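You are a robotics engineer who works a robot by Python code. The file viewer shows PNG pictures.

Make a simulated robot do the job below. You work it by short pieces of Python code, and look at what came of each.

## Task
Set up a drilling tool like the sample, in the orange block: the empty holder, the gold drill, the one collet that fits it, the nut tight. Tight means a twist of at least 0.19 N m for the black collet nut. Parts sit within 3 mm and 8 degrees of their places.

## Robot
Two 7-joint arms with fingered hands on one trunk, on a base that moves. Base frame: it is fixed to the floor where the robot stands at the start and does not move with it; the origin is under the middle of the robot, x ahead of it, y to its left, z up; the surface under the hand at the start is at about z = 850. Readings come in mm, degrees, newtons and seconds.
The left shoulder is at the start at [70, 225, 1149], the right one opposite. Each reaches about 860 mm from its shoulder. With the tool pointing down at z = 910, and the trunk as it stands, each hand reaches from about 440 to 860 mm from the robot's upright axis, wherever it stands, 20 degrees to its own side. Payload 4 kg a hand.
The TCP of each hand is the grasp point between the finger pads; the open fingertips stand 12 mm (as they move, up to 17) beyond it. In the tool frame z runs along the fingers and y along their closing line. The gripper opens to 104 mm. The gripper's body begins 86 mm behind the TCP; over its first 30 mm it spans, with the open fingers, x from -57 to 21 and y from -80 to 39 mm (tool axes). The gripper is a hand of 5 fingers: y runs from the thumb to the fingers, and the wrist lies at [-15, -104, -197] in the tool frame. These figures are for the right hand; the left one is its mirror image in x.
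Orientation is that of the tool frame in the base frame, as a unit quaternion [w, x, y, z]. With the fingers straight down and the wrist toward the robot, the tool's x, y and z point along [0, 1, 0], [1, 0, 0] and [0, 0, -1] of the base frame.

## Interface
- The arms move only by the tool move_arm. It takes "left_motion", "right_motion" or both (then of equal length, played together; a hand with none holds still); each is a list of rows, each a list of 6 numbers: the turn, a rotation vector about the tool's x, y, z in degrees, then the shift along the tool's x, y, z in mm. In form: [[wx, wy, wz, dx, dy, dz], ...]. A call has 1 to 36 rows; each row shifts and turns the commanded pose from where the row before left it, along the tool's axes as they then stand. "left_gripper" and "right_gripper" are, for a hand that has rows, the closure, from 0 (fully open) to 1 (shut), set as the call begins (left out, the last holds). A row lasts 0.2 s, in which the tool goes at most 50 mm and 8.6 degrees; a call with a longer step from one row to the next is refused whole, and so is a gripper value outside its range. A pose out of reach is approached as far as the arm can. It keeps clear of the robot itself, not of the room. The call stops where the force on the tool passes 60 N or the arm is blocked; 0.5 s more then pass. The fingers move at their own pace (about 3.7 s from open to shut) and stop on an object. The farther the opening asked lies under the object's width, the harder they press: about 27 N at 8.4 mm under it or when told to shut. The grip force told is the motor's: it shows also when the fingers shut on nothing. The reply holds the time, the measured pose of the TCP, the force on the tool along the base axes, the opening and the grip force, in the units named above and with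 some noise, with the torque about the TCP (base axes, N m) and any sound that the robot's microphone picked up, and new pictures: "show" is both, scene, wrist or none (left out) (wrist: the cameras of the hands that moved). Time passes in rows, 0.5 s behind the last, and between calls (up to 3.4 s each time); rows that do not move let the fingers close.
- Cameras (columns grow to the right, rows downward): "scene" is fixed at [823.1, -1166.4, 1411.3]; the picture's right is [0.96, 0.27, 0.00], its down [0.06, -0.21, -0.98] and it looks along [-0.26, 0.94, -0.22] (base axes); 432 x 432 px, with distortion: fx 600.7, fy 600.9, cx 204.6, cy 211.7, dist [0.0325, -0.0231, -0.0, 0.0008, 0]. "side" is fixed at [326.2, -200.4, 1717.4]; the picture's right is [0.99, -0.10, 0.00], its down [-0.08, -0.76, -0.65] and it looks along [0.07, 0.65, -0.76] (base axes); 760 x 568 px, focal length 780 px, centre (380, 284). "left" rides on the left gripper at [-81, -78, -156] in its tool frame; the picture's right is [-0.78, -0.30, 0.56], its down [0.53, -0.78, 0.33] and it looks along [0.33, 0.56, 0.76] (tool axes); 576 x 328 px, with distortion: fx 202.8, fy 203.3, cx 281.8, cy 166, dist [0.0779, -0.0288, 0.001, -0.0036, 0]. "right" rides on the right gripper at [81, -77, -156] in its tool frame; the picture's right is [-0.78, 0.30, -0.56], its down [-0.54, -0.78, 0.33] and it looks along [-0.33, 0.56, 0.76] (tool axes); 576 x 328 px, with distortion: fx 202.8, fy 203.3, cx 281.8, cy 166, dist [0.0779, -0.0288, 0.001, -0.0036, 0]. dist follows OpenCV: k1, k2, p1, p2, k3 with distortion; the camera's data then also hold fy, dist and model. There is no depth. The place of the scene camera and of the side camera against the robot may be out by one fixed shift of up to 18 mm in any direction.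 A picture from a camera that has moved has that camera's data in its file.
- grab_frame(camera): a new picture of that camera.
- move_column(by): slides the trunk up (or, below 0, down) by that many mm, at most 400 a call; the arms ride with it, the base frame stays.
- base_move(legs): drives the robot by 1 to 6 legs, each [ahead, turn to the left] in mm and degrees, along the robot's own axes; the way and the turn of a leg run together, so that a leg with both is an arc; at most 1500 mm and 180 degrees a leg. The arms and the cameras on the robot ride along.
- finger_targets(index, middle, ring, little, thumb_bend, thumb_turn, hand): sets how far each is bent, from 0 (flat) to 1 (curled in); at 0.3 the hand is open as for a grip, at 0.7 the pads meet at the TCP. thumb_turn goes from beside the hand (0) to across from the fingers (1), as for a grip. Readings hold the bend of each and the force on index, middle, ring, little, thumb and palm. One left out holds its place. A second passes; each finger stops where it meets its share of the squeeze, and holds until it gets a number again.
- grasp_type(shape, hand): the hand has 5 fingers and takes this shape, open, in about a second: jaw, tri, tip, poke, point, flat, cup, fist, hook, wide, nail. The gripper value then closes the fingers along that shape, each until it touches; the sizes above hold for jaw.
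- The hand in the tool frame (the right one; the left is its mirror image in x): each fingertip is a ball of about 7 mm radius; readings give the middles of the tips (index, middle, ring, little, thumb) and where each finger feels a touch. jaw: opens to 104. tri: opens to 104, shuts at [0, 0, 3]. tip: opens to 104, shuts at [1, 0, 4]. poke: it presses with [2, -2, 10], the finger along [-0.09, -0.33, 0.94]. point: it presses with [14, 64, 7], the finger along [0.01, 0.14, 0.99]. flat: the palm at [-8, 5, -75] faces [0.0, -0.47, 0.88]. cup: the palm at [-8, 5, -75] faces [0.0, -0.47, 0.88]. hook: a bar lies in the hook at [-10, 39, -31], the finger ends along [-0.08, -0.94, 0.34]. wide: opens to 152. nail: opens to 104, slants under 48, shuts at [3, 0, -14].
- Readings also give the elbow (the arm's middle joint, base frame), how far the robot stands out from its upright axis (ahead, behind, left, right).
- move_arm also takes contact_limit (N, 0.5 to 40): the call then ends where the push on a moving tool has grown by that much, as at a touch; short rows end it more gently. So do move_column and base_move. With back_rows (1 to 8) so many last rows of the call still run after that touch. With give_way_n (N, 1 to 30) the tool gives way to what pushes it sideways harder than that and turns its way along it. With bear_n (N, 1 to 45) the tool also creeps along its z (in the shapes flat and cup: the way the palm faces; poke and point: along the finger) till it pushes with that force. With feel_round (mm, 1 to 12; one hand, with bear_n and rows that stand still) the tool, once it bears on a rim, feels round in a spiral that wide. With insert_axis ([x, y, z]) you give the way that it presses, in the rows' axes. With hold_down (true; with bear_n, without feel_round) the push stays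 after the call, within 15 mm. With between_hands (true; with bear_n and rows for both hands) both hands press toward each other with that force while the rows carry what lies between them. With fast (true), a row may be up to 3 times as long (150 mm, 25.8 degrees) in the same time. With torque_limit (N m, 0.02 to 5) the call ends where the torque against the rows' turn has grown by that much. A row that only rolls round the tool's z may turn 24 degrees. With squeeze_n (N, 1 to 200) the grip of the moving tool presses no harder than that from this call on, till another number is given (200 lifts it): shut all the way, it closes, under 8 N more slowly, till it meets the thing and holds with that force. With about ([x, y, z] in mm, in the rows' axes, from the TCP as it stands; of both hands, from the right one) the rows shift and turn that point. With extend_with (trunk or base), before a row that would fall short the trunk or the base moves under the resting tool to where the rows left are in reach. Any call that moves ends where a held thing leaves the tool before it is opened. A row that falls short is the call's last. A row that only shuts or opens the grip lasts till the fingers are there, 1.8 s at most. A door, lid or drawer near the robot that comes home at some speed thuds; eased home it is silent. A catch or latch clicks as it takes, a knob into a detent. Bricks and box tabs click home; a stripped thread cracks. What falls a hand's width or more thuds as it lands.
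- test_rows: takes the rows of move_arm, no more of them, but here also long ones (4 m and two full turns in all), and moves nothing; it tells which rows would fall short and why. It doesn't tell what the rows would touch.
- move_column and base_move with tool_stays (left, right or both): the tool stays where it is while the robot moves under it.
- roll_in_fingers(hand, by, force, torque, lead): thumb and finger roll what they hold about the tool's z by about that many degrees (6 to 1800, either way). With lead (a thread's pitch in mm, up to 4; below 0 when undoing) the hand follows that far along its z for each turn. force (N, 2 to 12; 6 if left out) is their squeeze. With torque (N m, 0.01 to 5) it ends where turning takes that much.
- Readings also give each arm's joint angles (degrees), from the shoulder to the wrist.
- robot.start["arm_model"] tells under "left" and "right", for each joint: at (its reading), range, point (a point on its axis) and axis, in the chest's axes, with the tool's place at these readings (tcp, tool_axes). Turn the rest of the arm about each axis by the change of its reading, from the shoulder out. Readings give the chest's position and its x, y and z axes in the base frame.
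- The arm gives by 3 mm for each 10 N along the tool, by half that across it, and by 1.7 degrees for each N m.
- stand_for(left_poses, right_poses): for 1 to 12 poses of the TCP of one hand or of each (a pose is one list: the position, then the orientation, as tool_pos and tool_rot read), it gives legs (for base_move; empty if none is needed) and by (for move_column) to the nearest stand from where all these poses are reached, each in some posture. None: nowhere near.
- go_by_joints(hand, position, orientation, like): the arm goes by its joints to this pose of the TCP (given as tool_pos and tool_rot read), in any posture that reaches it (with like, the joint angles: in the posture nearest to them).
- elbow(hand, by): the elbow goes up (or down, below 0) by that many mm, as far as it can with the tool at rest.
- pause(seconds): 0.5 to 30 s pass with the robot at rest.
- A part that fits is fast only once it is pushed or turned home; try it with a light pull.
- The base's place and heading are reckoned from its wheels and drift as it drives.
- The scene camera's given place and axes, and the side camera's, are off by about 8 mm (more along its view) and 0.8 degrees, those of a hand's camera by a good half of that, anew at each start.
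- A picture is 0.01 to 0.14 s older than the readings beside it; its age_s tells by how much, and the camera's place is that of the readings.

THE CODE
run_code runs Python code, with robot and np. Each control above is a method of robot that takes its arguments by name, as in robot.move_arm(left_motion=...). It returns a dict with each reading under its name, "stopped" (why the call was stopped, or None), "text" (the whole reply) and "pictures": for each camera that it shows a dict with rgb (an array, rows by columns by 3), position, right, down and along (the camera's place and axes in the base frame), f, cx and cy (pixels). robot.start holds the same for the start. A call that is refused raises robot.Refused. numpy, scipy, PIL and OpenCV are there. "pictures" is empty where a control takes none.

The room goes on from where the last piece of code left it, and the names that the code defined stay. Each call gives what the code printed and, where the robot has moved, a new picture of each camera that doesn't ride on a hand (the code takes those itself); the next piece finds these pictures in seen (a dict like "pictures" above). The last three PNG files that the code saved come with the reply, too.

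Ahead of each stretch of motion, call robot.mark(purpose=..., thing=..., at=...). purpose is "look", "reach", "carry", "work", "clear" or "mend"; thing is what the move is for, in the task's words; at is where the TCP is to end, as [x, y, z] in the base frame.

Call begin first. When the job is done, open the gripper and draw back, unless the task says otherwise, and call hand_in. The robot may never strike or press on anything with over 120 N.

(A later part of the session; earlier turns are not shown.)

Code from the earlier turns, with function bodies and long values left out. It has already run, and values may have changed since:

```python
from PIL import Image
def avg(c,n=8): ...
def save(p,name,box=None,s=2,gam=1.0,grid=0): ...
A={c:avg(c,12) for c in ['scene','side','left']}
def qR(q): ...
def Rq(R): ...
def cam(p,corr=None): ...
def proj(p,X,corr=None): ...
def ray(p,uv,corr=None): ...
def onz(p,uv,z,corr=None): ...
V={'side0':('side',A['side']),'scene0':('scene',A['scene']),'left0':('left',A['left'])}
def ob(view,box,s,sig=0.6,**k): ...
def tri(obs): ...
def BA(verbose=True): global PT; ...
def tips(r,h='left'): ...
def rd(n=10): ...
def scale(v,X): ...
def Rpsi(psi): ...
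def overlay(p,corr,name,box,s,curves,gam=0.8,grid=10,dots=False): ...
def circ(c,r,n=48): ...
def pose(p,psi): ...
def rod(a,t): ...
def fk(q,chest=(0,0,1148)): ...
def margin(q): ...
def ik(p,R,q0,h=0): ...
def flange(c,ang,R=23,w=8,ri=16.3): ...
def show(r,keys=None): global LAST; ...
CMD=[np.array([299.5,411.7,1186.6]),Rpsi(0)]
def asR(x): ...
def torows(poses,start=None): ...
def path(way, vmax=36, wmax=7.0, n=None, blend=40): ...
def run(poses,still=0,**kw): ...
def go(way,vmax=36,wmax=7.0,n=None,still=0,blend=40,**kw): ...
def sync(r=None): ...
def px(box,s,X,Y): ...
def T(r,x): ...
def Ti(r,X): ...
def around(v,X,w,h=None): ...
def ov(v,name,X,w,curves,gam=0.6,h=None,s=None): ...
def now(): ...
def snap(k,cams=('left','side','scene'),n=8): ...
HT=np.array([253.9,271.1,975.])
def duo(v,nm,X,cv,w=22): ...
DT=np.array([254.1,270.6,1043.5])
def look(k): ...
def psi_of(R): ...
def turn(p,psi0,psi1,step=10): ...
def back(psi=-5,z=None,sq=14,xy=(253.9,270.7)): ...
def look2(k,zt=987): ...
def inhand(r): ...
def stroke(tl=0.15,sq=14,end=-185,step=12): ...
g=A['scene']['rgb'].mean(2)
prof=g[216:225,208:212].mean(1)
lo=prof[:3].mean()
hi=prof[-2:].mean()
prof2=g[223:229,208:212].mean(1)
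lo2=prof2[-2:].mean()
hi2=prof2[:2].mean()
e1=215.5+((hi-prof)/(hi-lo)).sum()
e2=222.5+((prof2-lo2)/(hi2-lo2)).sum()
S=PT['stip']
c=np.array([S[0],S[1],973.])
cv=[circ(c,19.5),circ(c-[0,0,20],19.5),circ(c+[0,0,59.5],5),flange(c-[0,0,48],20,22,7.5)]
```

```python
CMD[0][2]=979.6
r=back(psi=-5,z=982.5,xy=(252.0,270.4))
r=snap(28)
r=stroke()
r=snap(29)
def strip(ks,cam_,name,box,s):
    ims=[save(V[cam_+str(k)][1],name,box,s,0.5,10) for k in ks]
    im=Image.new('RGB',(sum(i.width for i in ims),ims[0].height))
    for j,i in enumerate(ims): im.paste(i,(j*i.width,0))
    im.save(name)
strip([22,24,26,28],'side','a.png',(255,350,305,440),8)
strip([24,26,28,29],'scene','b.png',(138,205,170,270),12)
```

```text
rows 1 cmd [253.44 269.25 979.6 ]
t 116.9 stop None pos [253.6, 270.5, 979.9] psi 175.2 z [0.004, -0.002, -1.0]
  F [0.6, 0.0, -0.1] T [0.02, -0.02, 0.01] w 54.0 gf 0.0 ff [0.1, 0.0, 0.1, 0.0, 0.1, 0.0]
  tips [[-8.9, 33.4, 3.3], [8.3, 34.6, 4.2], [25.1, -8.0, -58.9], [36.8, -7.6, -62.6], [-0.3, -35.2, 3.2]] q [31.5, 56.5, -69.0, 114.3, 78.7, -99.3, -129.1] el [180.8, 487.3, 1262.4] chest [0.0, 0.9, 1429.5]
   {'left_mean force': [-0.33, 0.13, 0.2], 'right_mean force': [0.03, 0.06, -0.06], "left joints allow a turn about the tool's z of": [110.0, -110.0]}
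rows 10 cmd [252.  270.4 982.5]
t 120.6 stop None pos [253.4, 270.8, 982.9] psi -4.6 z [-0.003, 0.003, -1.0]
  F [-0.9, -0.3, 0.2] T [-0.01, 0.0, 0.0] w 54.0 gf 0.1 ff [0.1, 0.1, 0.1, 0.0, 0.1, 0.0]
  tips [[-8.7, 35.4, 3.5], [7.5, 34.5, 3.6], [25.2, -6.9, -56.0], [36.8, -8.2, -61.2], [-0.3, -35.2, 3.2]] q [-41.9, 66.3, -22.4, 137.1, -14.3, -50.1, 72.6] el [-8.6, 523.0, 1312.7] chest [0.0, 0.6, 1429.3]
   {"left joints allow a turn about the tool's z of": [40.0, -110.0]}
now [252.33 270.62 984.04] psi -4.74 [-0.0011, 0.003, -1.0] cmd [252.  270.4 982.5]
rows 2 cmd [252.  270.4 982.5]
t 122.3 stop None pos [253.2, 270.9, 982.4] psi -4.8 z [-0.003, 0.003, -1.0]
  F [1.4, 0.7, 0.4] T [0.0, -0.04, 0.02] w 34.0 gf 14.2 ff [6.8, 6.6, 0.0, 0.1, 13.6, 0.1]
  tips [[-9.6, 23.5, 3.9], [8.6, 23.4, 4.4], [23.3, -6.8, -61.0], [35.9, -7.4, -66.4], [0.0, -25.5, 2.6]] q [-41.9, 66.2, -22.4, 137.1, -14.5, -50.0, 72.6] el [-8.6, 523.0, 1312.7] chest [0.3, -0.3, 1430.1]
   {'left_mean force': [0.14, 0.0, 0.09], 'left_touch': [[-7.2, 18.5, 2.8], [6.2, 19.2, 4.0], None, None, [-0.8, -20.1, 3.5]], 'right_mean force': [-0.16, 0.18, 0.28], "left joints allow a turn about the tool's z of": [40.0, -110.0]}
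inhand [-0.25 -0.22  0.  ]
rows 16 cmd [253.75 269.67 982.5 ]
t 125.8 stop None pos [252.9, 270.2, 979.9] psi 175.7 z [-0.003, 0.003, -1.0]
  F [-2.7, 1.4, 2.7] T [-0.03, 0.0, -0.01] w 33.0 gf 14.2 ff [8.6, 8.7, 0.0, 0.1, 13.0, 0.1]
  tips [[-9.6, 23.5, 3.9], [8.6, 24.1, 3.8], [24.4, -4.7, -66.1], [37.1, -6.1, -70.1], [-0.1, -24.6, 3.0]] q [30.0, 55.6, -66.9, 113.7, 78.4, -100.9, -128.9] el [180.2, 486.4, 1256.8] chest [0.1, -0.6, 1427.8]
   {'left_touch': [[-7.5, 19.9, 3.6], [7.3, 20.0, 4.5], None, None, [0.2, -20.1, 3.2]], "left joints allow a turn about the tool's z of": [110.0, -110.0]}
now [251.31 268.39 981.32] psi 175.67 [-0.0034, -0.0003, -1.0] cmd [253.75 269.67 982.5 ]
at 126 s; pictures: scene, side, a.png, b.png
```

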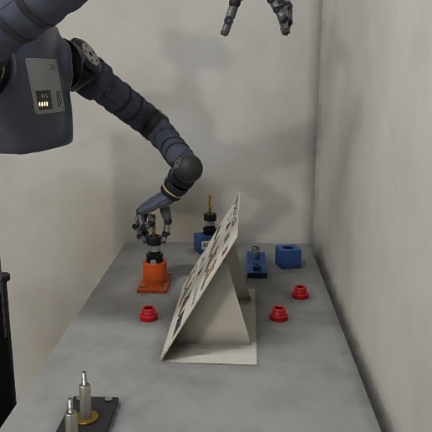

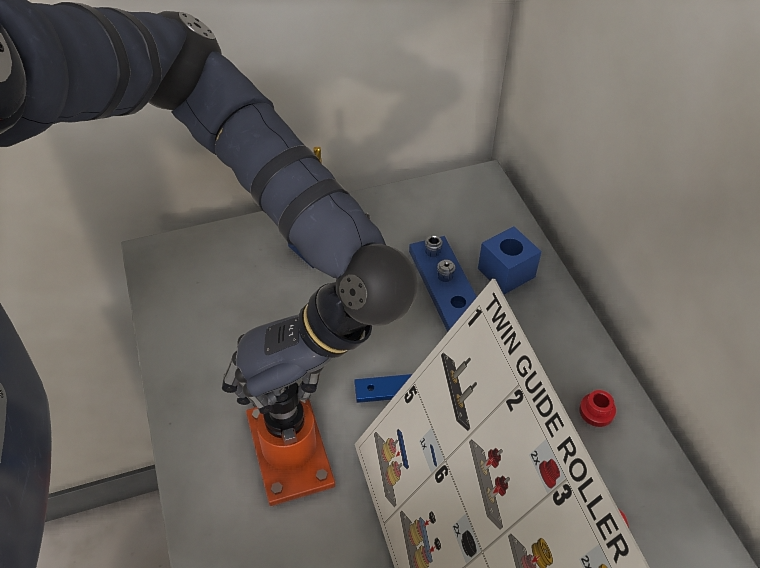

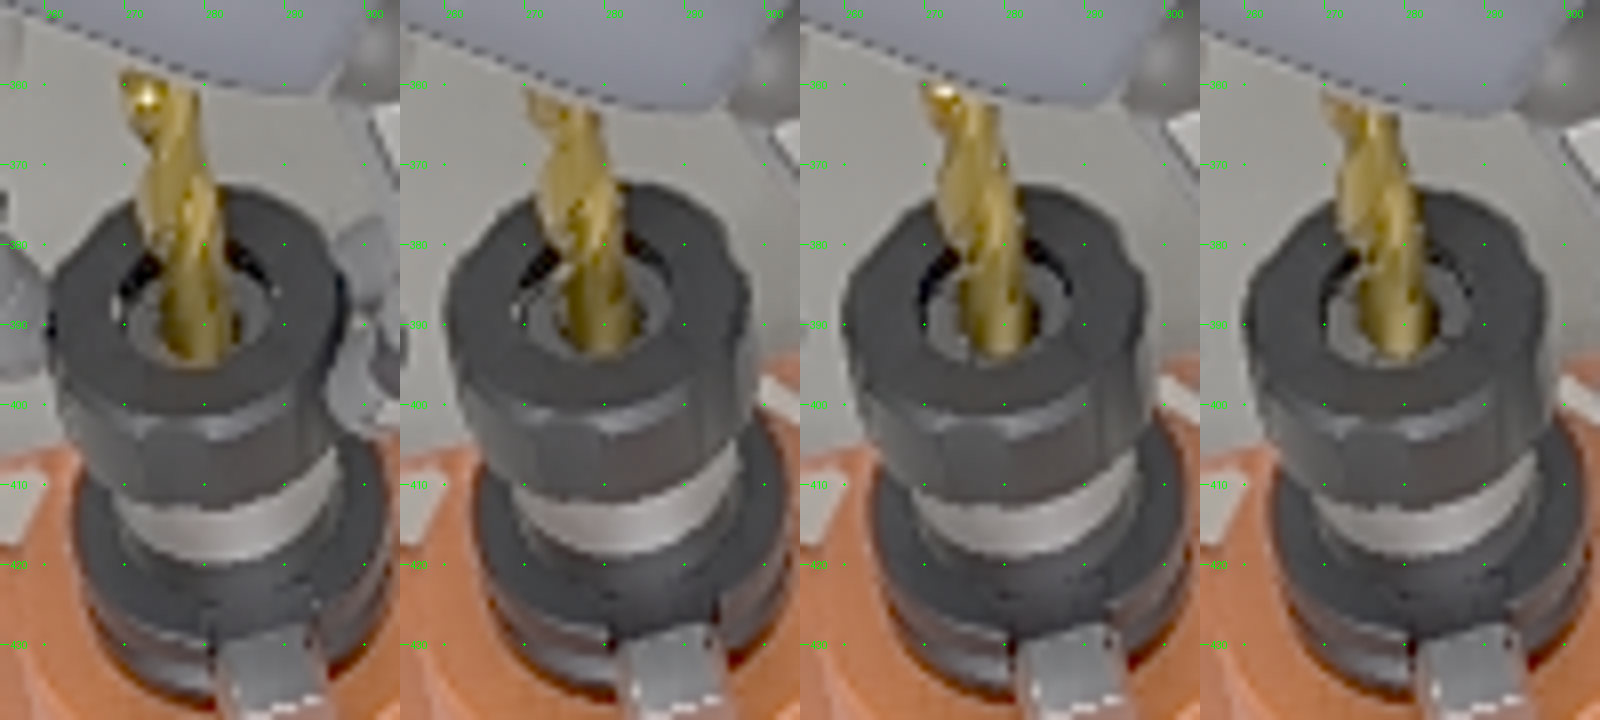

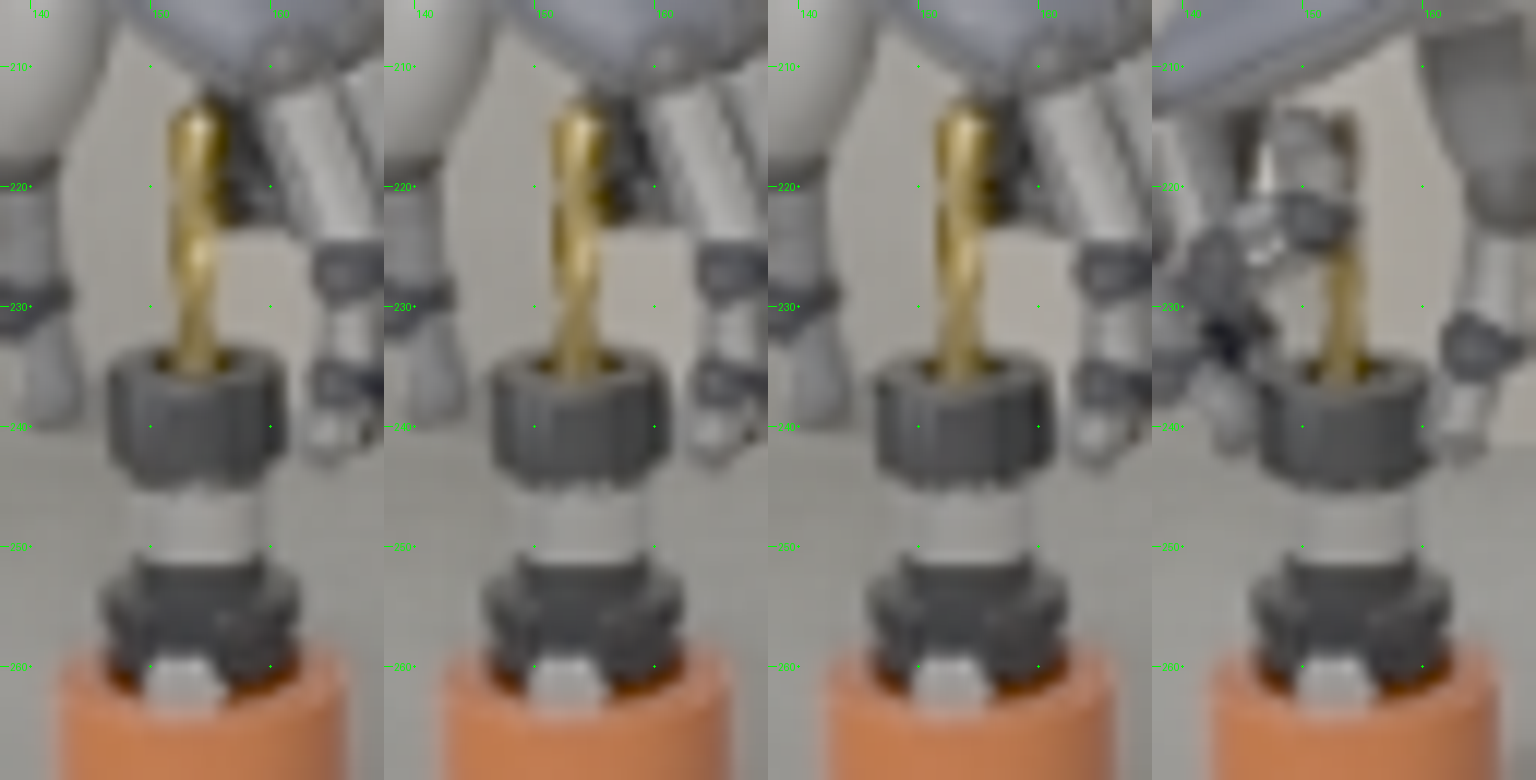

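```python
k=30; done=[]
for i in range(2):
    CMD[0][2]=LAST['left_tool_pos'][2]
    r=back(psi=-5,z=982.0,xy=(252.0,270.4))
    assert np.linalg.norm(np.array(r['left_tool_pos'])-[253.5,270.6,982])<3.5
    snap(k); done.append(k); k+=1
    r=stroke(sq=18)
    if r['stopped']: break
print(r['text'])
snap(k); done.append(k)
strip([28]+done,'side','a.png',(255,350,305,440),8)
strip([28]+done,'scene','b.png',(138,205,170,270),12)
```

```text
rows 1 cmd [253.75 269.67 979.9 ]
t 128.1 stop None pos [253.5, 271.1, 980.3] psi 175.6 z [-0.006, 0.003, -1.0]
  F [0.4, 0.4, -0.6] T [0.0, -0.02, -0.03] w 53.8 gf 0.1 ff [0.0, 0.1, 0.1, 0.1, 0.0, 0.0]
  tips [[-9.3, 33.9, 4.2], [9.0, 34.4, 3.5], [25.4, -5.5, -57.5], [36.8, -7.4, -62.7], [0.0, -34.9, 3.1]] q [29.9, 55.8, -66.8, 113.9, 78.3, -100.9, -129.0] el [177.5, 486.3, 1259.6] chest [-0.2, -0.2, 1430.0]
   {'left_mean force': [-0.4, -0.31, 0.19], 'right_mean force': [-0.06, -0.06, 0.04], "left joints allow a turn about the tool's z of": [110.0, -110.0]}
rows 10 cmd [252.  270.4 982. ]
t 131.4 stop None pos [253.8, 270.7, 979.8] psi -4.8 z [-0.004, 0.002, -1.0]
  F [1.0, -0.6, -1.0] T [0.03, 0.01, 0.02] w 53.8 gf 0.1 ff [0.0, 0.0, 0.0, 0.0, 0.0, 0.1]
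  tips [[-9.3, 33.9, 4.2], [9.0, 34.4, 3.5], [25.3, -7.2, -54.9], [36.3, -7.8, -62.0], [0.0, -34.9, 3.1]] q [-42.0, 65.8, -22.2, 136.8, -14.1, -49.8, 72.1] el [-7.1, 522.0, 1314.4] chest [-0.1, 1.0, 1430.0]
   {"left joints allow a turn about the tool's z of": [40.0, -110.0]}
now [252.84 272.04 979.63] psi -4.75 [-0.005, 0.0032, -1.0] cmd [252.  270.4 982. ]
rows 2 cmd [252.  270.4 982. ]
t 133.8 stop None pos [253.8, 270.6, 980.2] psi -4.9 z [-0.004, 0.002, -1.0]
  F [-0.6, -0.3, 0.3] T [0.0, 0.01, -0.03] w 33.0 gf 18.2 ff [8.0, 6.5, 0.1, 0.0, 16.3, 0.1]
  tips [[-9.6, 22.7, 3.2], [9.6, 23.1, 2.7], [25.7, -5.7, -63.4], [37.1, -6.6, -69.8], [-0.2, -25.3, 2.8]] q [-41.7, 65.9, -22.3, 136.7, -13.9, -49.8, 71.8] el [-12.2, 520.7, 1312.7] chest [0.6, -0.7, 1428.8]
   {'left_mean force': [0.44, -0.2, 0.01], 'left_touch': [[-7.6, 19.8, 4.1], [7.1, 19.2, 3.5], None, None, [0.1, -21.0, 2.9]], 'right_mean force': [-0.01, -0.23, 0.01], "left joints allow a turn about the tool's z of": [40.0, -110.0]}
inhand [-0.1 -0.4  0. ]
rows 16 cmd [253.59 269.84 982.  ]
t 137.5 stop None pos [252.9, 269.7, 979.0] psi 175.4 z [-0.0, -0.003, -1.0]
  F [-3.2, -0.2, 2.0] T [-0.02, 0.07, 0.04] w 32.6 gf 18.0 ff [10.7, 12.2, 0.0, 0.1, 16.2, 0.0]
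  tips [[-8.7, 23.9, 3.9], [8.1, 24.3, 4.4], [25.4, -5.6, -65.7], [37.6, -4.7, -70.8], [1.7, -25.5, 3.1]] q [30.8, 56.0, -68.0, 113.6, 78.4, -99.9, -129.4] el [179.0, 484.4, 1263.4] chest [0.0, -0.5, 1428.4]
   {'left_touch': [[-7.4, 20.4, 5.0], [5.9, 20.2, 4.2], None, None, [-0.1, -19.9, 2.9]], "left joints allow a turn about the tool's z of": [110.0, -110.0]}
rows 1 cmd [253.59 269.84 979.  ]
t 139.4 stop None pos [254.8, 271.9, 978.2] psi 175.4 z [-0.0, -0.003, -1.0]
  F [-0.5, -0.8, 0.1] T [0.03, 0.01, -0.03] w 53.9 gf 0.1 ff [0.0, 0.0, 0.0, 0.1, 0.0, 0.0]
  tips [[-9.1, 34.3, 4.4], [7.2, 33.9, 4.1], [24.8, -6.0, -56.6], [37.0, -8.0, -62.6], [-0.3, -36.0, 3.0]] q [30.6, 56.0, -67.8, 113.7, 78.3, -100.0, -129.5] el [179.7, 486.6, 1259.7] chest [0.8, -0.4, 1428.8]
   {'left_mean force': [-0.47, -0.29, 0.49], 'right_mean force': [0.19, -0.09, -0.05], "left joints allow a turn about the tool's z of": [110.0, -110.0]}
rows 10 cmd [252.  270.4 982. ]
t 143.3 stop None pos [254.1, 269.8, 980.4] psi -4.9 z [0.0, 0.003, -1.0]
  F [0.3, 0.6, -0.5] T [0.02, 0.01, -0.01] w 54.0 gf 0.0 ff [0.1, 0.0, 0.1, 0.0, 0.0, 0.1]
  tips [[-9.1, 34.3, 4.4], [7.2, 33.9, 4.1], [24.1, -7.1, -54.6], [36.9, -8.3, -61.9], [-0.3, -36.0, 3.0]] q [-45.4, 61.6, -17.3, 136.7, -12.4, -48.5, 66.3] el [-30.2, 514.5, 1303.6] chest [-0.1, -0.8, 1430.9]
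   {"left joints allow a turn about the tool's z of": [40.0, -110.0]}
now [251.56 271.65 981.18] psi -5.01 [-0.0026, 0.0039, -1.0] cmd [252.  270.4 982. ]
rows 2 cmd [252.  270.4 982. ]
t 145.2 stop None pos [254.4, 269.7, 980.5] psi -4.9 z [0.0, 0.003, -1.0]
  F [0.5, -0.5, 0.8] T [-0.02, -0.03, -0.05] w 33.7 gf 15.6 ff [7.0, 7.3, 0.0, 0.1, 12.7, 0.0]
  tips [[-8.6, 24.3, 5.0], [8.5, 23.8, 3.6], [23.8, -8.3, -63.5], [36.1, -8.0, -67.5], [0.2, -24.7, 3.3]] q [-45.3, 61.6, -17.4, 136.7, -12.3, -48.5, 66.2] el [-30.2, 514.5, 1303.6] chest [-0.1, -0.9, 1430.9]
   {'left_mean force': [0.88, -0.08, -0.08], 'left_touch': [[-5.8, 19.9, 4.6], [7.6, 20.3, 4.2], None, None, [0.5, -20.3, 3.2]], 'right_mean force': [-0.11, -0.1, 0.1], "left joints allow a turn about the tool's z of": [40.0, -110.0]}
inhand [0.08 0.48 0.  ]
rows 16 cmd [254.48 269.93 982.  ]
t 148.9 stop None pos [252.3, 271.8, 978.9] psi 175.1 z [-0.001, 0.004, -1.0]
  F [-1.4, -0.4, 3.5] T [0.02, -0.01, 0.08] w 32.0 gf 17.6 ff [9.2, 10.3, 0.0, 0.0, 16.5, 0.0]
  tips [[-8.6, 24.3, 5.0], [8.5, 23.8, 3.6], [25.3, -5.0, -64.5], [37.0, -5.2, -71.2], [0.2, -24.7, 3.3]] q [29.8, 55.5, -66.9, 113.6, 77.7, -100.9, -129.4] el [178.7, 487.1, 1257.3] chest [-1.2, -0.6, 1430.9]
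   {'left_touch': [[-6.7, 19.4, 3.9], [7.0, 19.5, 3.9], None, None, [0.3, -19.5, 2.9]], "left joints allow a turn about the tool's z of": [110.0, -110.0]}
t: 148.9
left_tool_pos: [252.3, 271.8, 978.9]
left_tool_rot: [0.001, -0.676, 0.737, 0.002]
left_ft_force: [-1.4, -0.4, 3.5]
left_torque: [0.02, -0.01, 0.08]
left_grip_width: 32.0
left_gripper_force: 17.6
left_shape: tri
left_bend: [0.57, 0.57, 1.0, 1.0, 0.56, 1.0]
left_finger forces: [9.2, 10.3, 0.0, 0.0, 16.5, 0.0]
left_fingertips: [[-8.6, 24.3, 5.0], [8.5, 23.8, 3.6], [25.3, -5.0, -64.5], [37.0, -5.2, -71.2], [0.2, -24.7, 3.3]]
left_touch: [[-6.7, 19.4, 3.9], [7.0, 19.5, 3.9], -, -, [0.3, -19.5, 2.9]]
left_joint angles: [29.8, 55.5, -66.9, 113.6, 77.7, -100.9, -129.4]
left_elbow: [178.7, 487.1, 1257.3]
right_tool_pos: [571.0, 12.3, 1490.1]
right_tool_rot: [0.0, 0.707, 0.707, -0.001]
right_ft_force: [-0.1, -0.5, -0.4]
right_torque: [-0.01, 0.0, -0.05]
right_grip_width: 103.6
right_gripper_force: 0.1
right_shape: jaw
right_bend: [0.3, 0.3, 0.3, 0.3, 0.3, 0.97]
right_finger forces: [0.0, 0.1, 0.0, 0.0, 0.0, 0.1]
right_fingertips: [[6.5, 58.2, 3.5], [-10.7, 59.4, 4.3], [-27.7, 59.2, -0.5], [-43.1, 57.1, -19.1], [0.2, -58.8, 2.6]]
right_joint angles: [115.5, 11.8, -78.9, 78.1, -102.9, 96.0, -115.5]
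right_elbow: [366.9, -273.8, 1577.4]
left joints allow a turn about the tool's z of: [110.0, -110.0]
trunk travel left (down, up): [-925.0, 15.0]
robot x, y, heading: [-0.8, 2.6, 0.2]
stands out: [647.0, 270.0, 561.0, 344.0]
chest position: [-1.2, -0.6, 1430.9]
chest axes: [[1.0, 0.0, 0.0004], [0.0, 1.0, 0.0002], [-0.0004, -0.0002, 1.0]]
now [252.23 269.66 978.55] psi 175.08 [-0.0002, 0.0023, -1.0] cmd [254.48 269.93 982.  ]
at 149 s; pictures: scene, side, a.png, b.png
```

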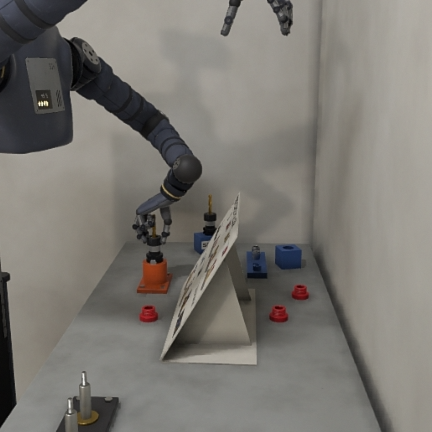

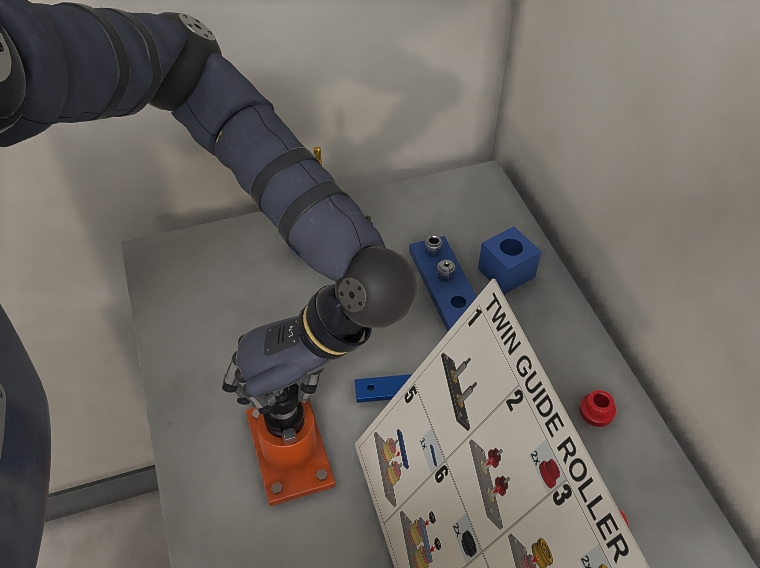

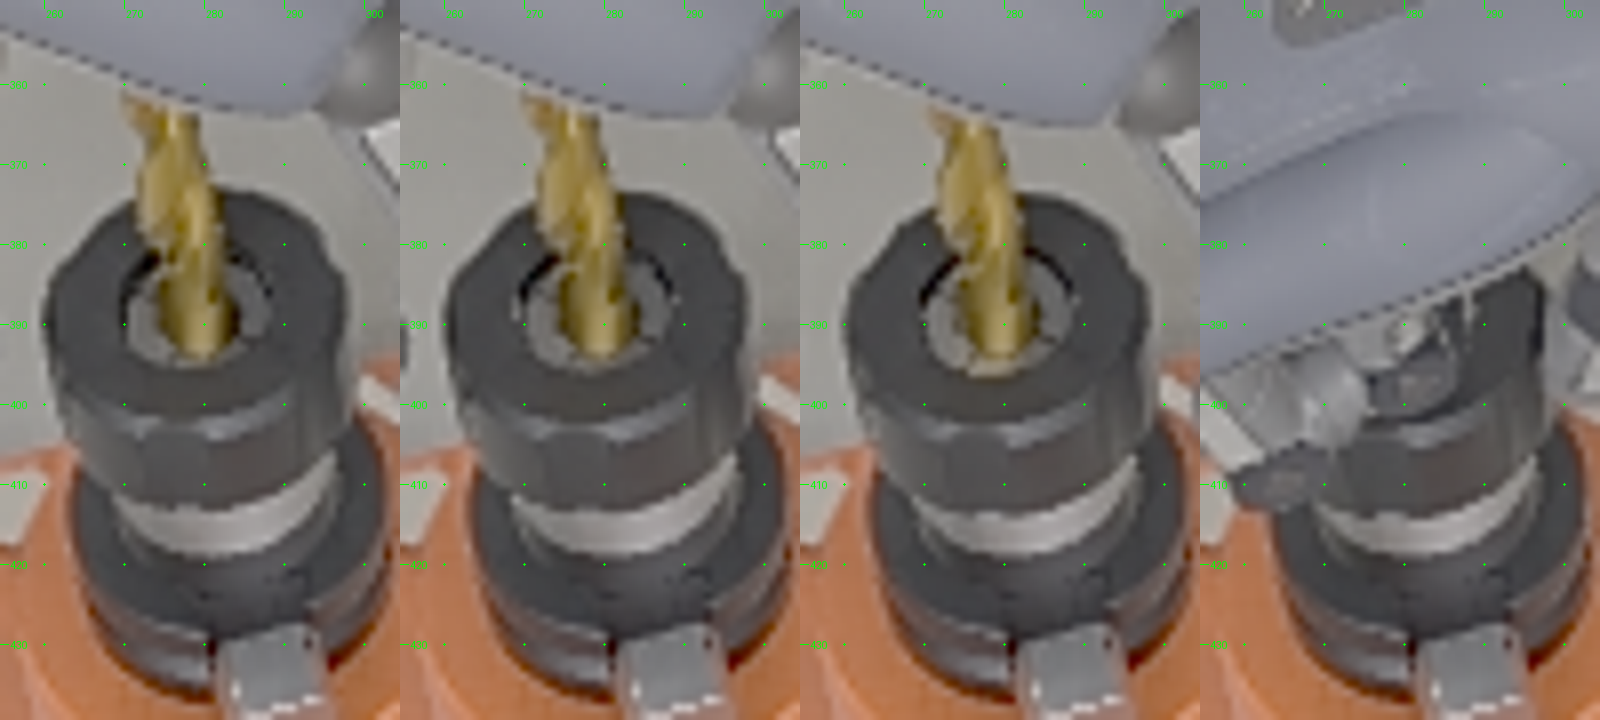

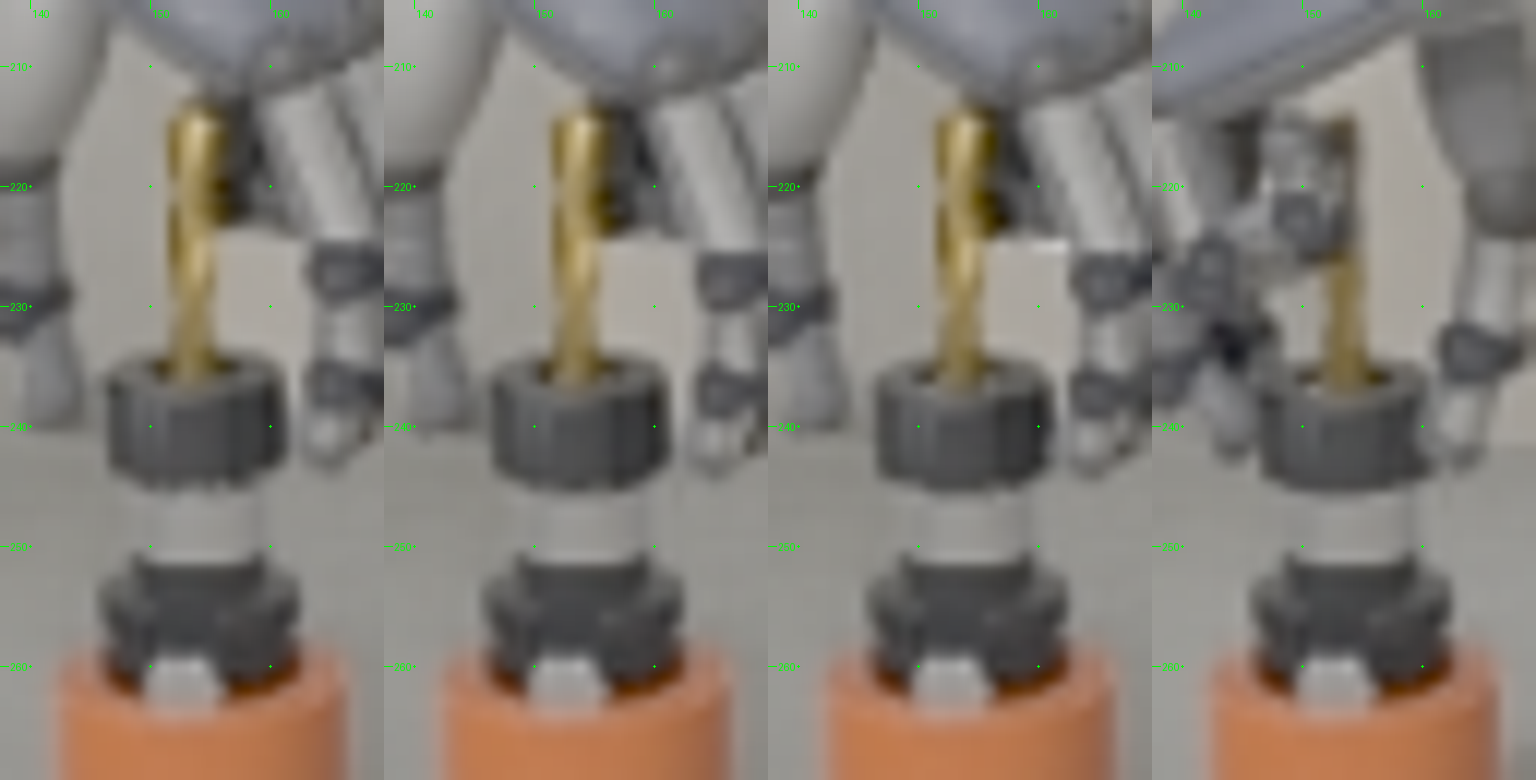

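```python
CMD[0][2]=978.5
r=back(psi=-5,z=981.0,xy=(252.4,270.4))
assert np.linalg.norm(np.array(r['left_tool_pos'])-[253.8,270.6,981])<3.5
snap(33)
r=stroke(sq=22,tl=0.2,step=8)
print(r['text'][-500:])
snap(34)
strip([31,33,34],'side','a.png',(255,350,305,440),8)
strip([31,33,34],'scene','b.png',(138,205,170,270),12)
```

```text
rows 1 cmd [254.48 269.93 978.5 ]
t 150.4 stop None pos [255.4, 271.2, 977.8] psi 175.2 z [0.0, 0.003, -1.0]
  F [0.3, -0.5, -0.9] T [-0.01, -0.01, -0.03] w 54.0 gf 0.0 ff [0.0, 0.0, 0.1, 0.1, 0.0, 0.1]
  tips [[-7.8, 34.4, 4.0], [8.6, 34.0, 3.9], [25.2, -6.1, -55.6], [36.4, -7.0, -62.6], [1.5, -34.7, 2.8]] q [29.8, 55.2, -66.9, 113.3, 77.6, -100.9, -129.3] el [176.1, 484.5, 1256.4] chest [-0.1, -0.0, 1430.6]
   {'left_mean force': [-0.72, 0.09, 1.14], 'right_mean force': [-0.07, -0.07, 0.12], "left joints allow a turn about the tool's z of": [110.0, -110.0]}
rows 10 cmd [252.4 270.4 981. ]
t 153.6 stop None pos [253.1, 270.2, 981.5] psi -4.8 z [-0.003, 0.003, -1.0]
  F [-0.1, -0.8, 1.0] T [0.0, -0.02, -0.01] w 54.0 gf 0.1 ff [0.0, 0.0, 0.0, 0.0, 0.0, 0.0]
  tips [[-7.8, 34.4, 4.0], [8.6, 34.0, 3.9], [25.2, -6.1, -55.6], [37.4, -8.0, -62.1], [1.5, -34.7, 2.8]] q [-43.4, 64.2, -20.1, 137.0, -13.0, -49.4, 69.5] el [-17.2, 518.8, 1307.5] chest [0.6, -1.8, 1430.6]
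   {"left joints allow a turn about the tool's z of": [40.0, -110.0]}
now [252.74 270.1  981.98] psi -4.92 [-0.0045, 0.002, -1.0] cmd [252.4 270.4 981. ]
rows 2 cmd [252.4 270.4 981. ]
t 155.3 stop None pos [252.7, 270.0, 981.8] psi -4.8 z [-0.003, 0.003, -1.0]
  F [0.2, -1.3, 0.5] T [-0.01, -0.01, -0.01] w 30.7 gf 22.2 ff [9.7, 9.9, 0.0, 0.0, 20.3, 0.0]
  tips [[-8.7, 23.1, 3.7], [9.2, 22.5, 4.7], [24.6, -6.8, -61.9], [35.5, -7.3, -66.6], [0.5, -24.8, 3.0]] q [-43.5, 64.2, -20.0, 136.9, -13.1, -49.3, 69.6] el [-17.2, 518.8, 1307.5] chest [1.1, -1.4, 1430.5]
   {'left_mean force': [0.38, -0.12, -0.16], 'left_touch': [[-7.1, 19.0, 3.9], [7.2, 18.7, 3.5], None, None, [0.5, -20.8, 3.6]], 'right_mean force': [-0.25, 0.05, -0.19], "left joints allow a turn about the tool's z of": [40.0, -110.0]}
inhand [ 0.38 -0.2   0.  ]
rows 24 cmd [253.83 270.29 981.  ]
t 160.4 stop None pos [253.3, 272.0, 980.6] psi 175.4 z [-0.003, -0.003, -1.0]
  F [-1.5, 1.5, 2.5] T [0.0, 0.05, 0.07] w 31.3 gf 21.5 ff [12.4, 13.3, 0.0, 0.0, 20.6, 0.0]
  tips [[-8.7, 23.1, 3.7], [8.3, 23.0, 4.5], [25.8, -3.7, -65.8], [37.3, -5.8, -69.7], [0.5, -24.8, 3.0]] q [30.1, 55.8, -67.1, 113.8, 78.3, -100.4, -129.4] el [176.7, 483.7, 1260.6] chest [0.3, -1.3, 1430.5]
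   {'left_touch': [[-7.0, 18.8, 3.7], [6.4, 20.0, 3.4], None, None, [0.2, -20.6, 2.8]], "left joints allow a turn about the tool's z of": [110.0, -110.0]}
8.2, 3.5], [-10.7, 59.4, 4.3], [-27.7, 59.2, -0.5], [-43.1, 57.1, -19.1], [0.2, -58.8, 2.6]]
right_joint angles: [115.5, 11.8, -78.9, 78.1, -102.9, 96.0, -115.5]
right_elbow: [366.9, -273.8, 1577.4]
left joints allow a turn about the tool's z of: [110.0, -110.0]
trunk travel left (down, up): [-926.0, 14.0]
robot x, y, heading: [-0.8, 2.6, 0.2]
stands out: [647.0, 270.0, 563.0, 344.0]
chest position: [0.3, -1.3, 1430.5]
chest axes: [[1.0, 0.0, 0.0003], [0.0, 1.0, -0.0001], [-0.0003, 0.0001, 1.0]]
now [252.17 268.16 979.85] psi 175.27 [0.0011, -0.0056, -1.0] cmd [253.83 270.29 981.  ]
at 160 s; pictures: scene, side, a.png, b.png
```

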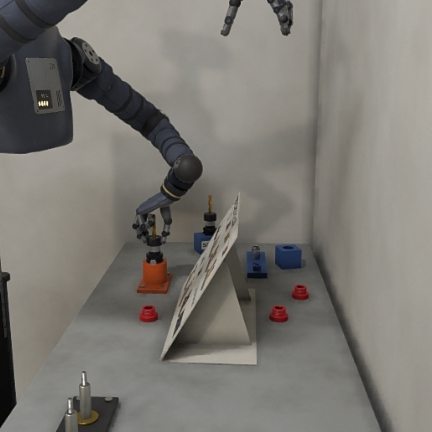

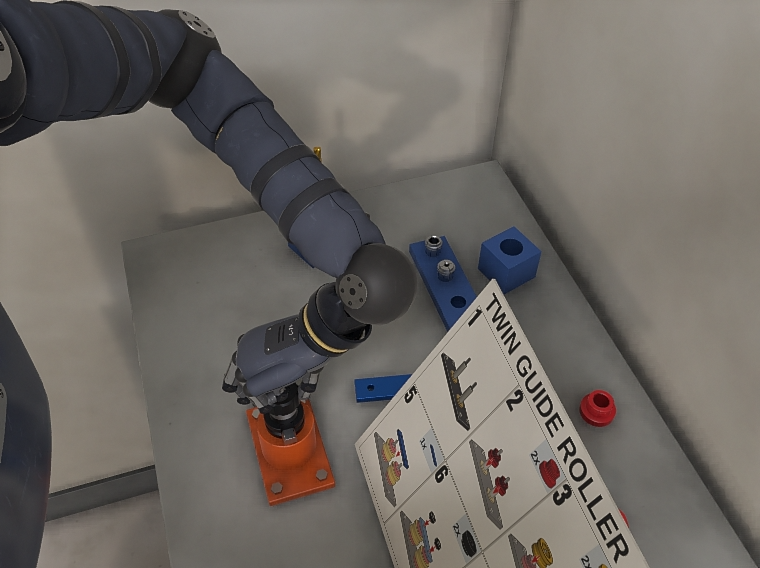

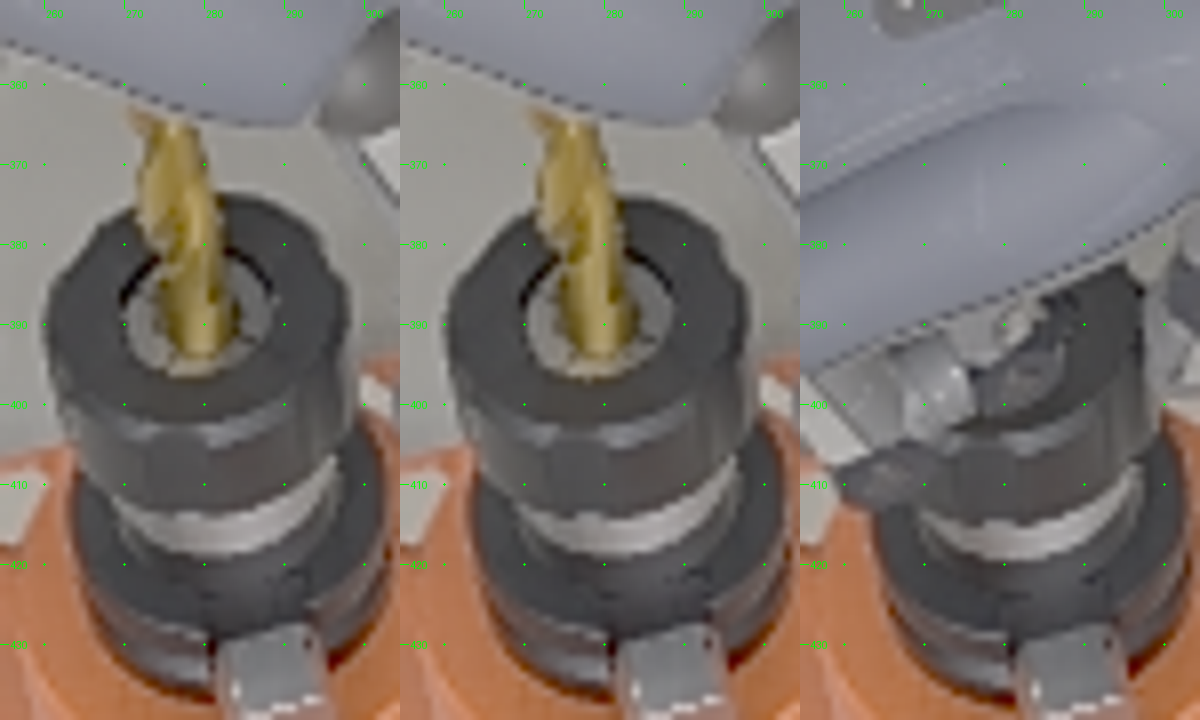

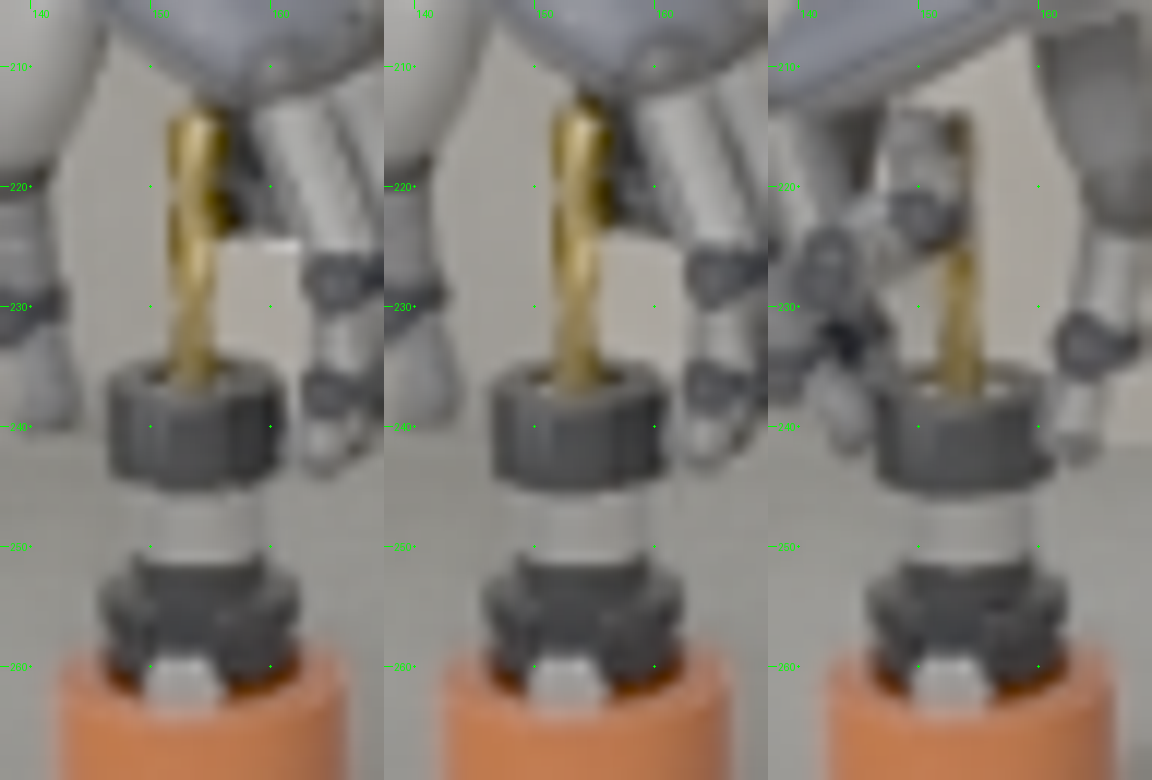

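```python
CMD[0][2]=979.8
r=back(psi=-5,z=980.5,xy=(252.4,270.4))
assert np.linalg.norm(np.array(r['left_tool_pos'])-[253.8,270.6,980.5])<3.5
snap(35)
r=stroke(sq=22,tl=0.2,step=8)
print(r['text'][-300:])
snap(36)
strip([33,35,36],'side','a.png',(255,350,305,440),8)
strip([33,35,36],'scene','b.png',(138,205,170,270),12)
```

```text
rows 1 cmd [253.83 270.29 979.8 ]
t 162.5 stop None pos [255.7, 270.4, 978.6] psi 175.1 z [-0.001, 0.001, -1.0]
  F [0.3, -1.0, 0.0] T [0.0, -0.01, -0.02] w 54.4 gf 0.0 ff [0.1, 0.0, 0.0, 0.0, 0.0, 0.0]
  tips [[-8.7, 33.1, 4.1], [8.4, 34.7, 3.5], [25.8, -6.9, -54.3], [35.9, -8.0, -61.5], [-0.1, -34.8, 3.0]] q [30.0, 55.5, -67.1, 113.6, 77.8, -100.8, -129.4] el [178.9, 486.0, 1258.5] chest [0.9, -1.3, 1430.5]
   {'left_mean force': [-0.46, 0.52, 0.67], 'right_mean force': [0.0, 0.08, -0.12], "left joints allow a turn about the tool's z of": [110.0, -110.0]}
rows 10 cmd [252.4 270.4 980.5]
t 165.6 stop None pos [252.6, 272.5, 979.1] psi -4.6 z [-0.001, -0.001, -1.0]
  F [0.6, 0.0, -0.1] T [0.03, 0.0, 0.04] w 54.0 gf 0.0 ff [0.0, 0.0, 0.0, 0.1, 0.0, 0.0]
  tips [[-8.7, 33.1, 4.1], [8.4, 34.7, 3.5], [25.8, -6.9, -54.3], [35.9, -8.0, -61.5], [-0.1, -34.8, 3.0]] q [-43.1, 65.3, -20.7, 136.4, -13.8, -48.8, 71.5] el [-14.4, 518.8, 1312.5] chest [0.8, -1.6, 1430.6]
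   {"left joints allow a turn about the tool's z of": [40.0, -110.0]}
now [253.19 273.42 981.12] psi -4.66 [-0.0027, -0.0022, -1.0] cmd [252.4 270.4 980.5]
rows 2 cmd [252.4 270.4 980.5]
t 167.5 stop None pos [253.9, 271.1, 979.3] psi -4.8 z [0.0, 0.0, -1.0]
  F [1.1, -0.8, 0.3] T [0.0, -0.02, 0.02] w 32.1 gf 18.9 ff [8.5, 7.5, 0.1, 0.0, 15.5, 0.1]
  tips [[-8.8, 22.6, 3.8], [8.8, 22.0, 4.1], [24.5, -7.2, -61.4], [36.2, -6.7, -67.2], [-0.1, -26.6, 3.2]] q [-42.8, 65.1, -21.0, 136.4, -13.8, -48.8, 71.2] el [-15.1, 520.9, 1313.3] chest [1.0, -1.3, 1430.5]
   {'left_mean force': [0.17, -0.11, -0.02], 'left_touch': [[-8.3, 18.8, 4.4], [7.8, 17.7, 4.9], None, None, [-1.0, -21.1, 2.9]], 'right_mean force': [-0.01, -0.07, 0.04], "left joints allow a turn about the tool's z of": [40.0, -110.0]}
inhand [-0.05 -1.35  0.  ]
rows 24 cmd [252.65 269.97 980.5 ]
t 169.3 stop stopped in row 6 (left hand): the torque grew by the amount asked; the commanded pose is now the measured one pos [255.5, 271.2, 980.4] psi -37.0 z [0.004, 0.004, -1.0]
  F [1.0, -0.8, -0.1] T [-0.02, -0.06, 0.22] w 31.0 gf 22.1 ff [11.8, 12.3, 0.0, 0.0, 21.3, 0.0]
  tips [[-9.2, 24.0, 3.2], [8.8, 22.0, 4.1], [24.6, -3.9, -66.1], [37.1, -5.9, -70.4], [-3.1, -25.2, 3.0]] q [-34.3, 81.5, -28.8, 131.1, -3.8, -24.0, 53.6] el [50.8, 549.2, 1371.4] chest [0.3, -1.8, 1430.5]
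   {'left_touch': [[-6.8, 19.8, 4.1], [6.3, 18.1, 5.0], None, None, [-3.2, -20.5, 2.3]], "left joints allow a turn about the tool's z of": [10.0, -150.0], 'stopped in row 6 (left hand)': 'the torque grew by the amount asked; the commanded pose is now the measured one'}
y, heading: [-0.8, 2.6, 0.2]
stands out: [647.0, 270.0, 623.0, 344.0]
chest position: [0.3, -1.8, 1430.5]
chest axes: [[1.0, -0.0001, 0.0003], [0.0001, 1.0, 0.0002], [-0.0003, -0.0002, 1.0]]
stopped in row 6 (left hand): the torque grew by the amount asked; the commanded pose is now the measured one
now [255.84 271.83 979.84] psi -37.10 [0.005, 0.0084, -1.0] cmd [252.65 269.97 980.5 ]
at 169 s; pictures: scene, side, a.png, b.png
```

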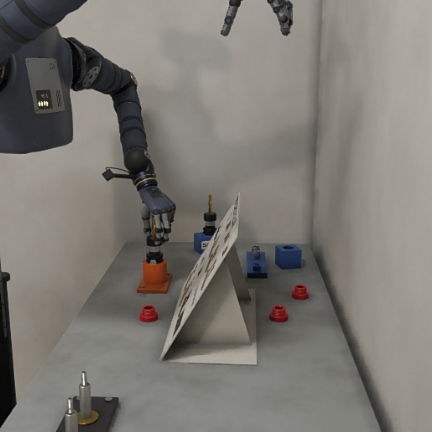

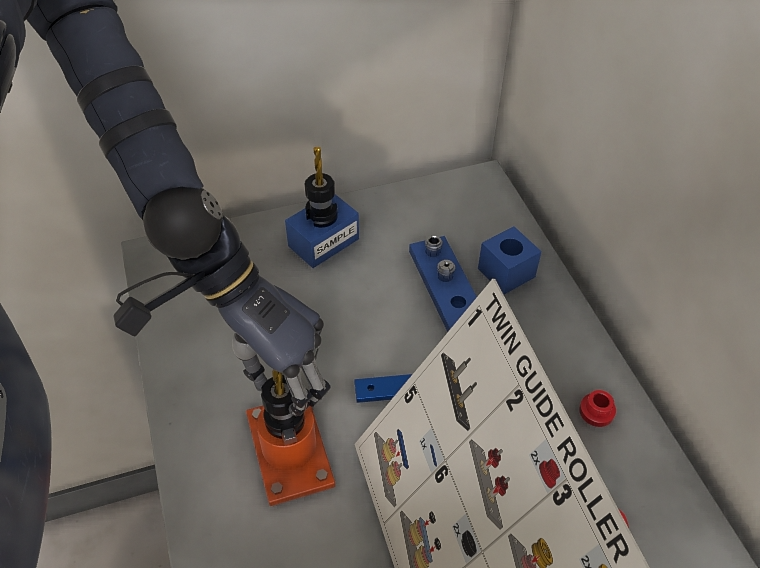

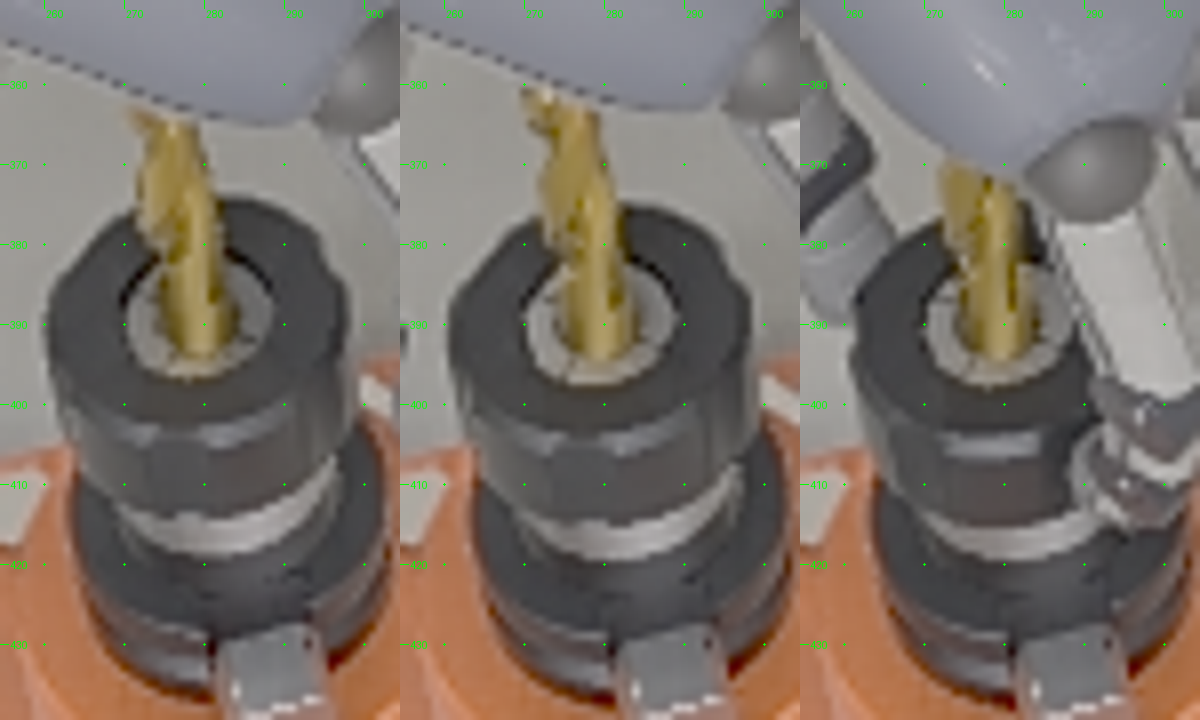

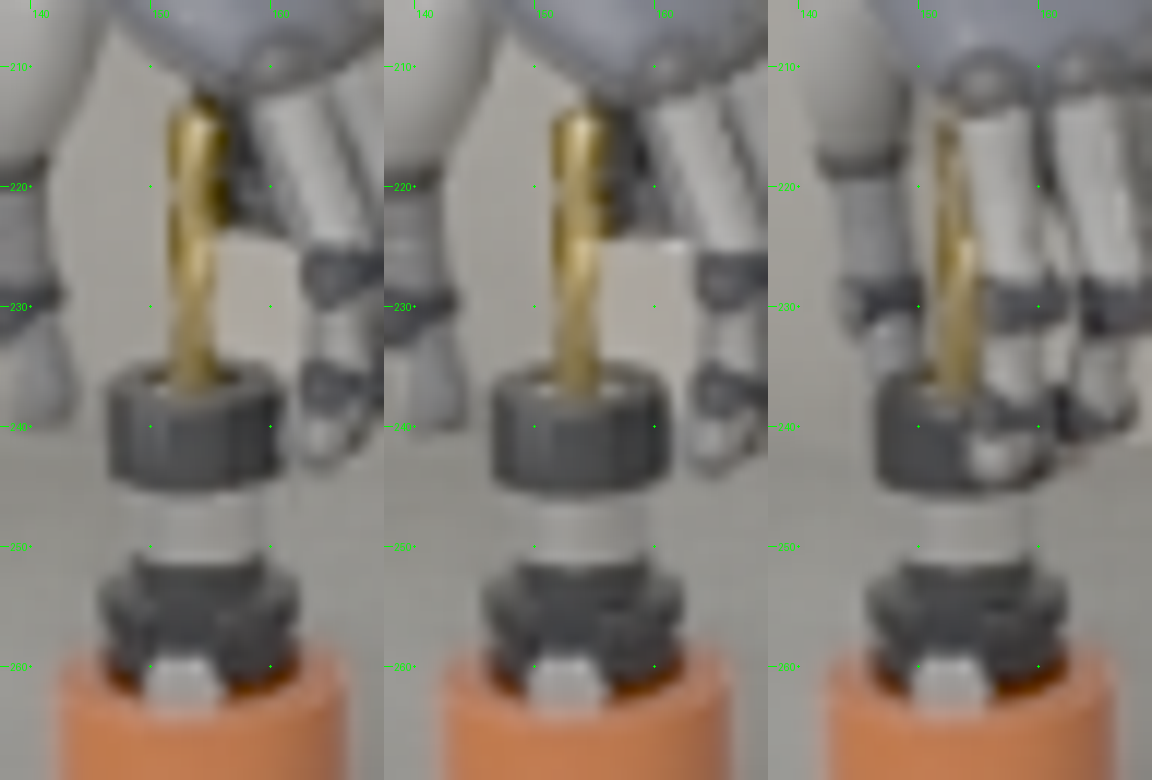

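```python
sync()
robot.mark(purpose='work',thing='black collet nut',at=[255,271,980])
r=robot.move_arm(left_motion=[[0,0,2,0,0,0]]*10,torque_limit=0.10,about=[-1,-0.5,0]); show(r); sync()
print([l for l in r['text'].split('\n') if 'sound' in l or 'heard' in l])
snap(37)
strip([35,36,37],'side','a.png',(255,350,305,440),8)
strip([35,36,37],'left','b.png',(240,165,340,255),5)
```

```text
t 170.2 stop stopped in row 3 (left hand): the torque grew by the amount asked; the commanded pose is now the measured one pos [255.5, 270.9, 980.2] psi -39.2 z [0.002, 0.005, -1.0]
  F [-0.2, -1.6, 1.2] T [-0.03, 0.0, 0.25] w 31.2 gf 21.3 ff [10.9, 11.9, 0.0, 0.0, 21.8, 0.0]
  tips [[-7.9, 24.7, 3.4], [9.0, 21.4, 4.3], [24.6, -3.9, -66.1], [37.1, -5.9, -70.4], [-2.8, -26.5, 3.5]] q [-32.3, 82.1, -30.4, 130.7, -1.5, -22.5, 50.6] el [54.6, 550.4, 1374.0] chest [0.2, 0.4, 1431.2]
   {'left_touch': [[-7.8, 19.8, 4.0], [7.4, 17.8, 4.5], None, None, [-1.5, -22.1, 3.3]], "left joints allow a turn about the tool's z of": [10.0, -150.0], 'stopped in row 3 (left hand)': 'the torque grew by the amount asked; the commanded pose is now the measured one'}
[]
now [255.4  270.98 979.73] psi -39.19 [0.0028, 0.0068, -1.0] cmd [255.5 270.9 980.2]
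at 170 s; pictures: scene, side, a.png, b.png
```

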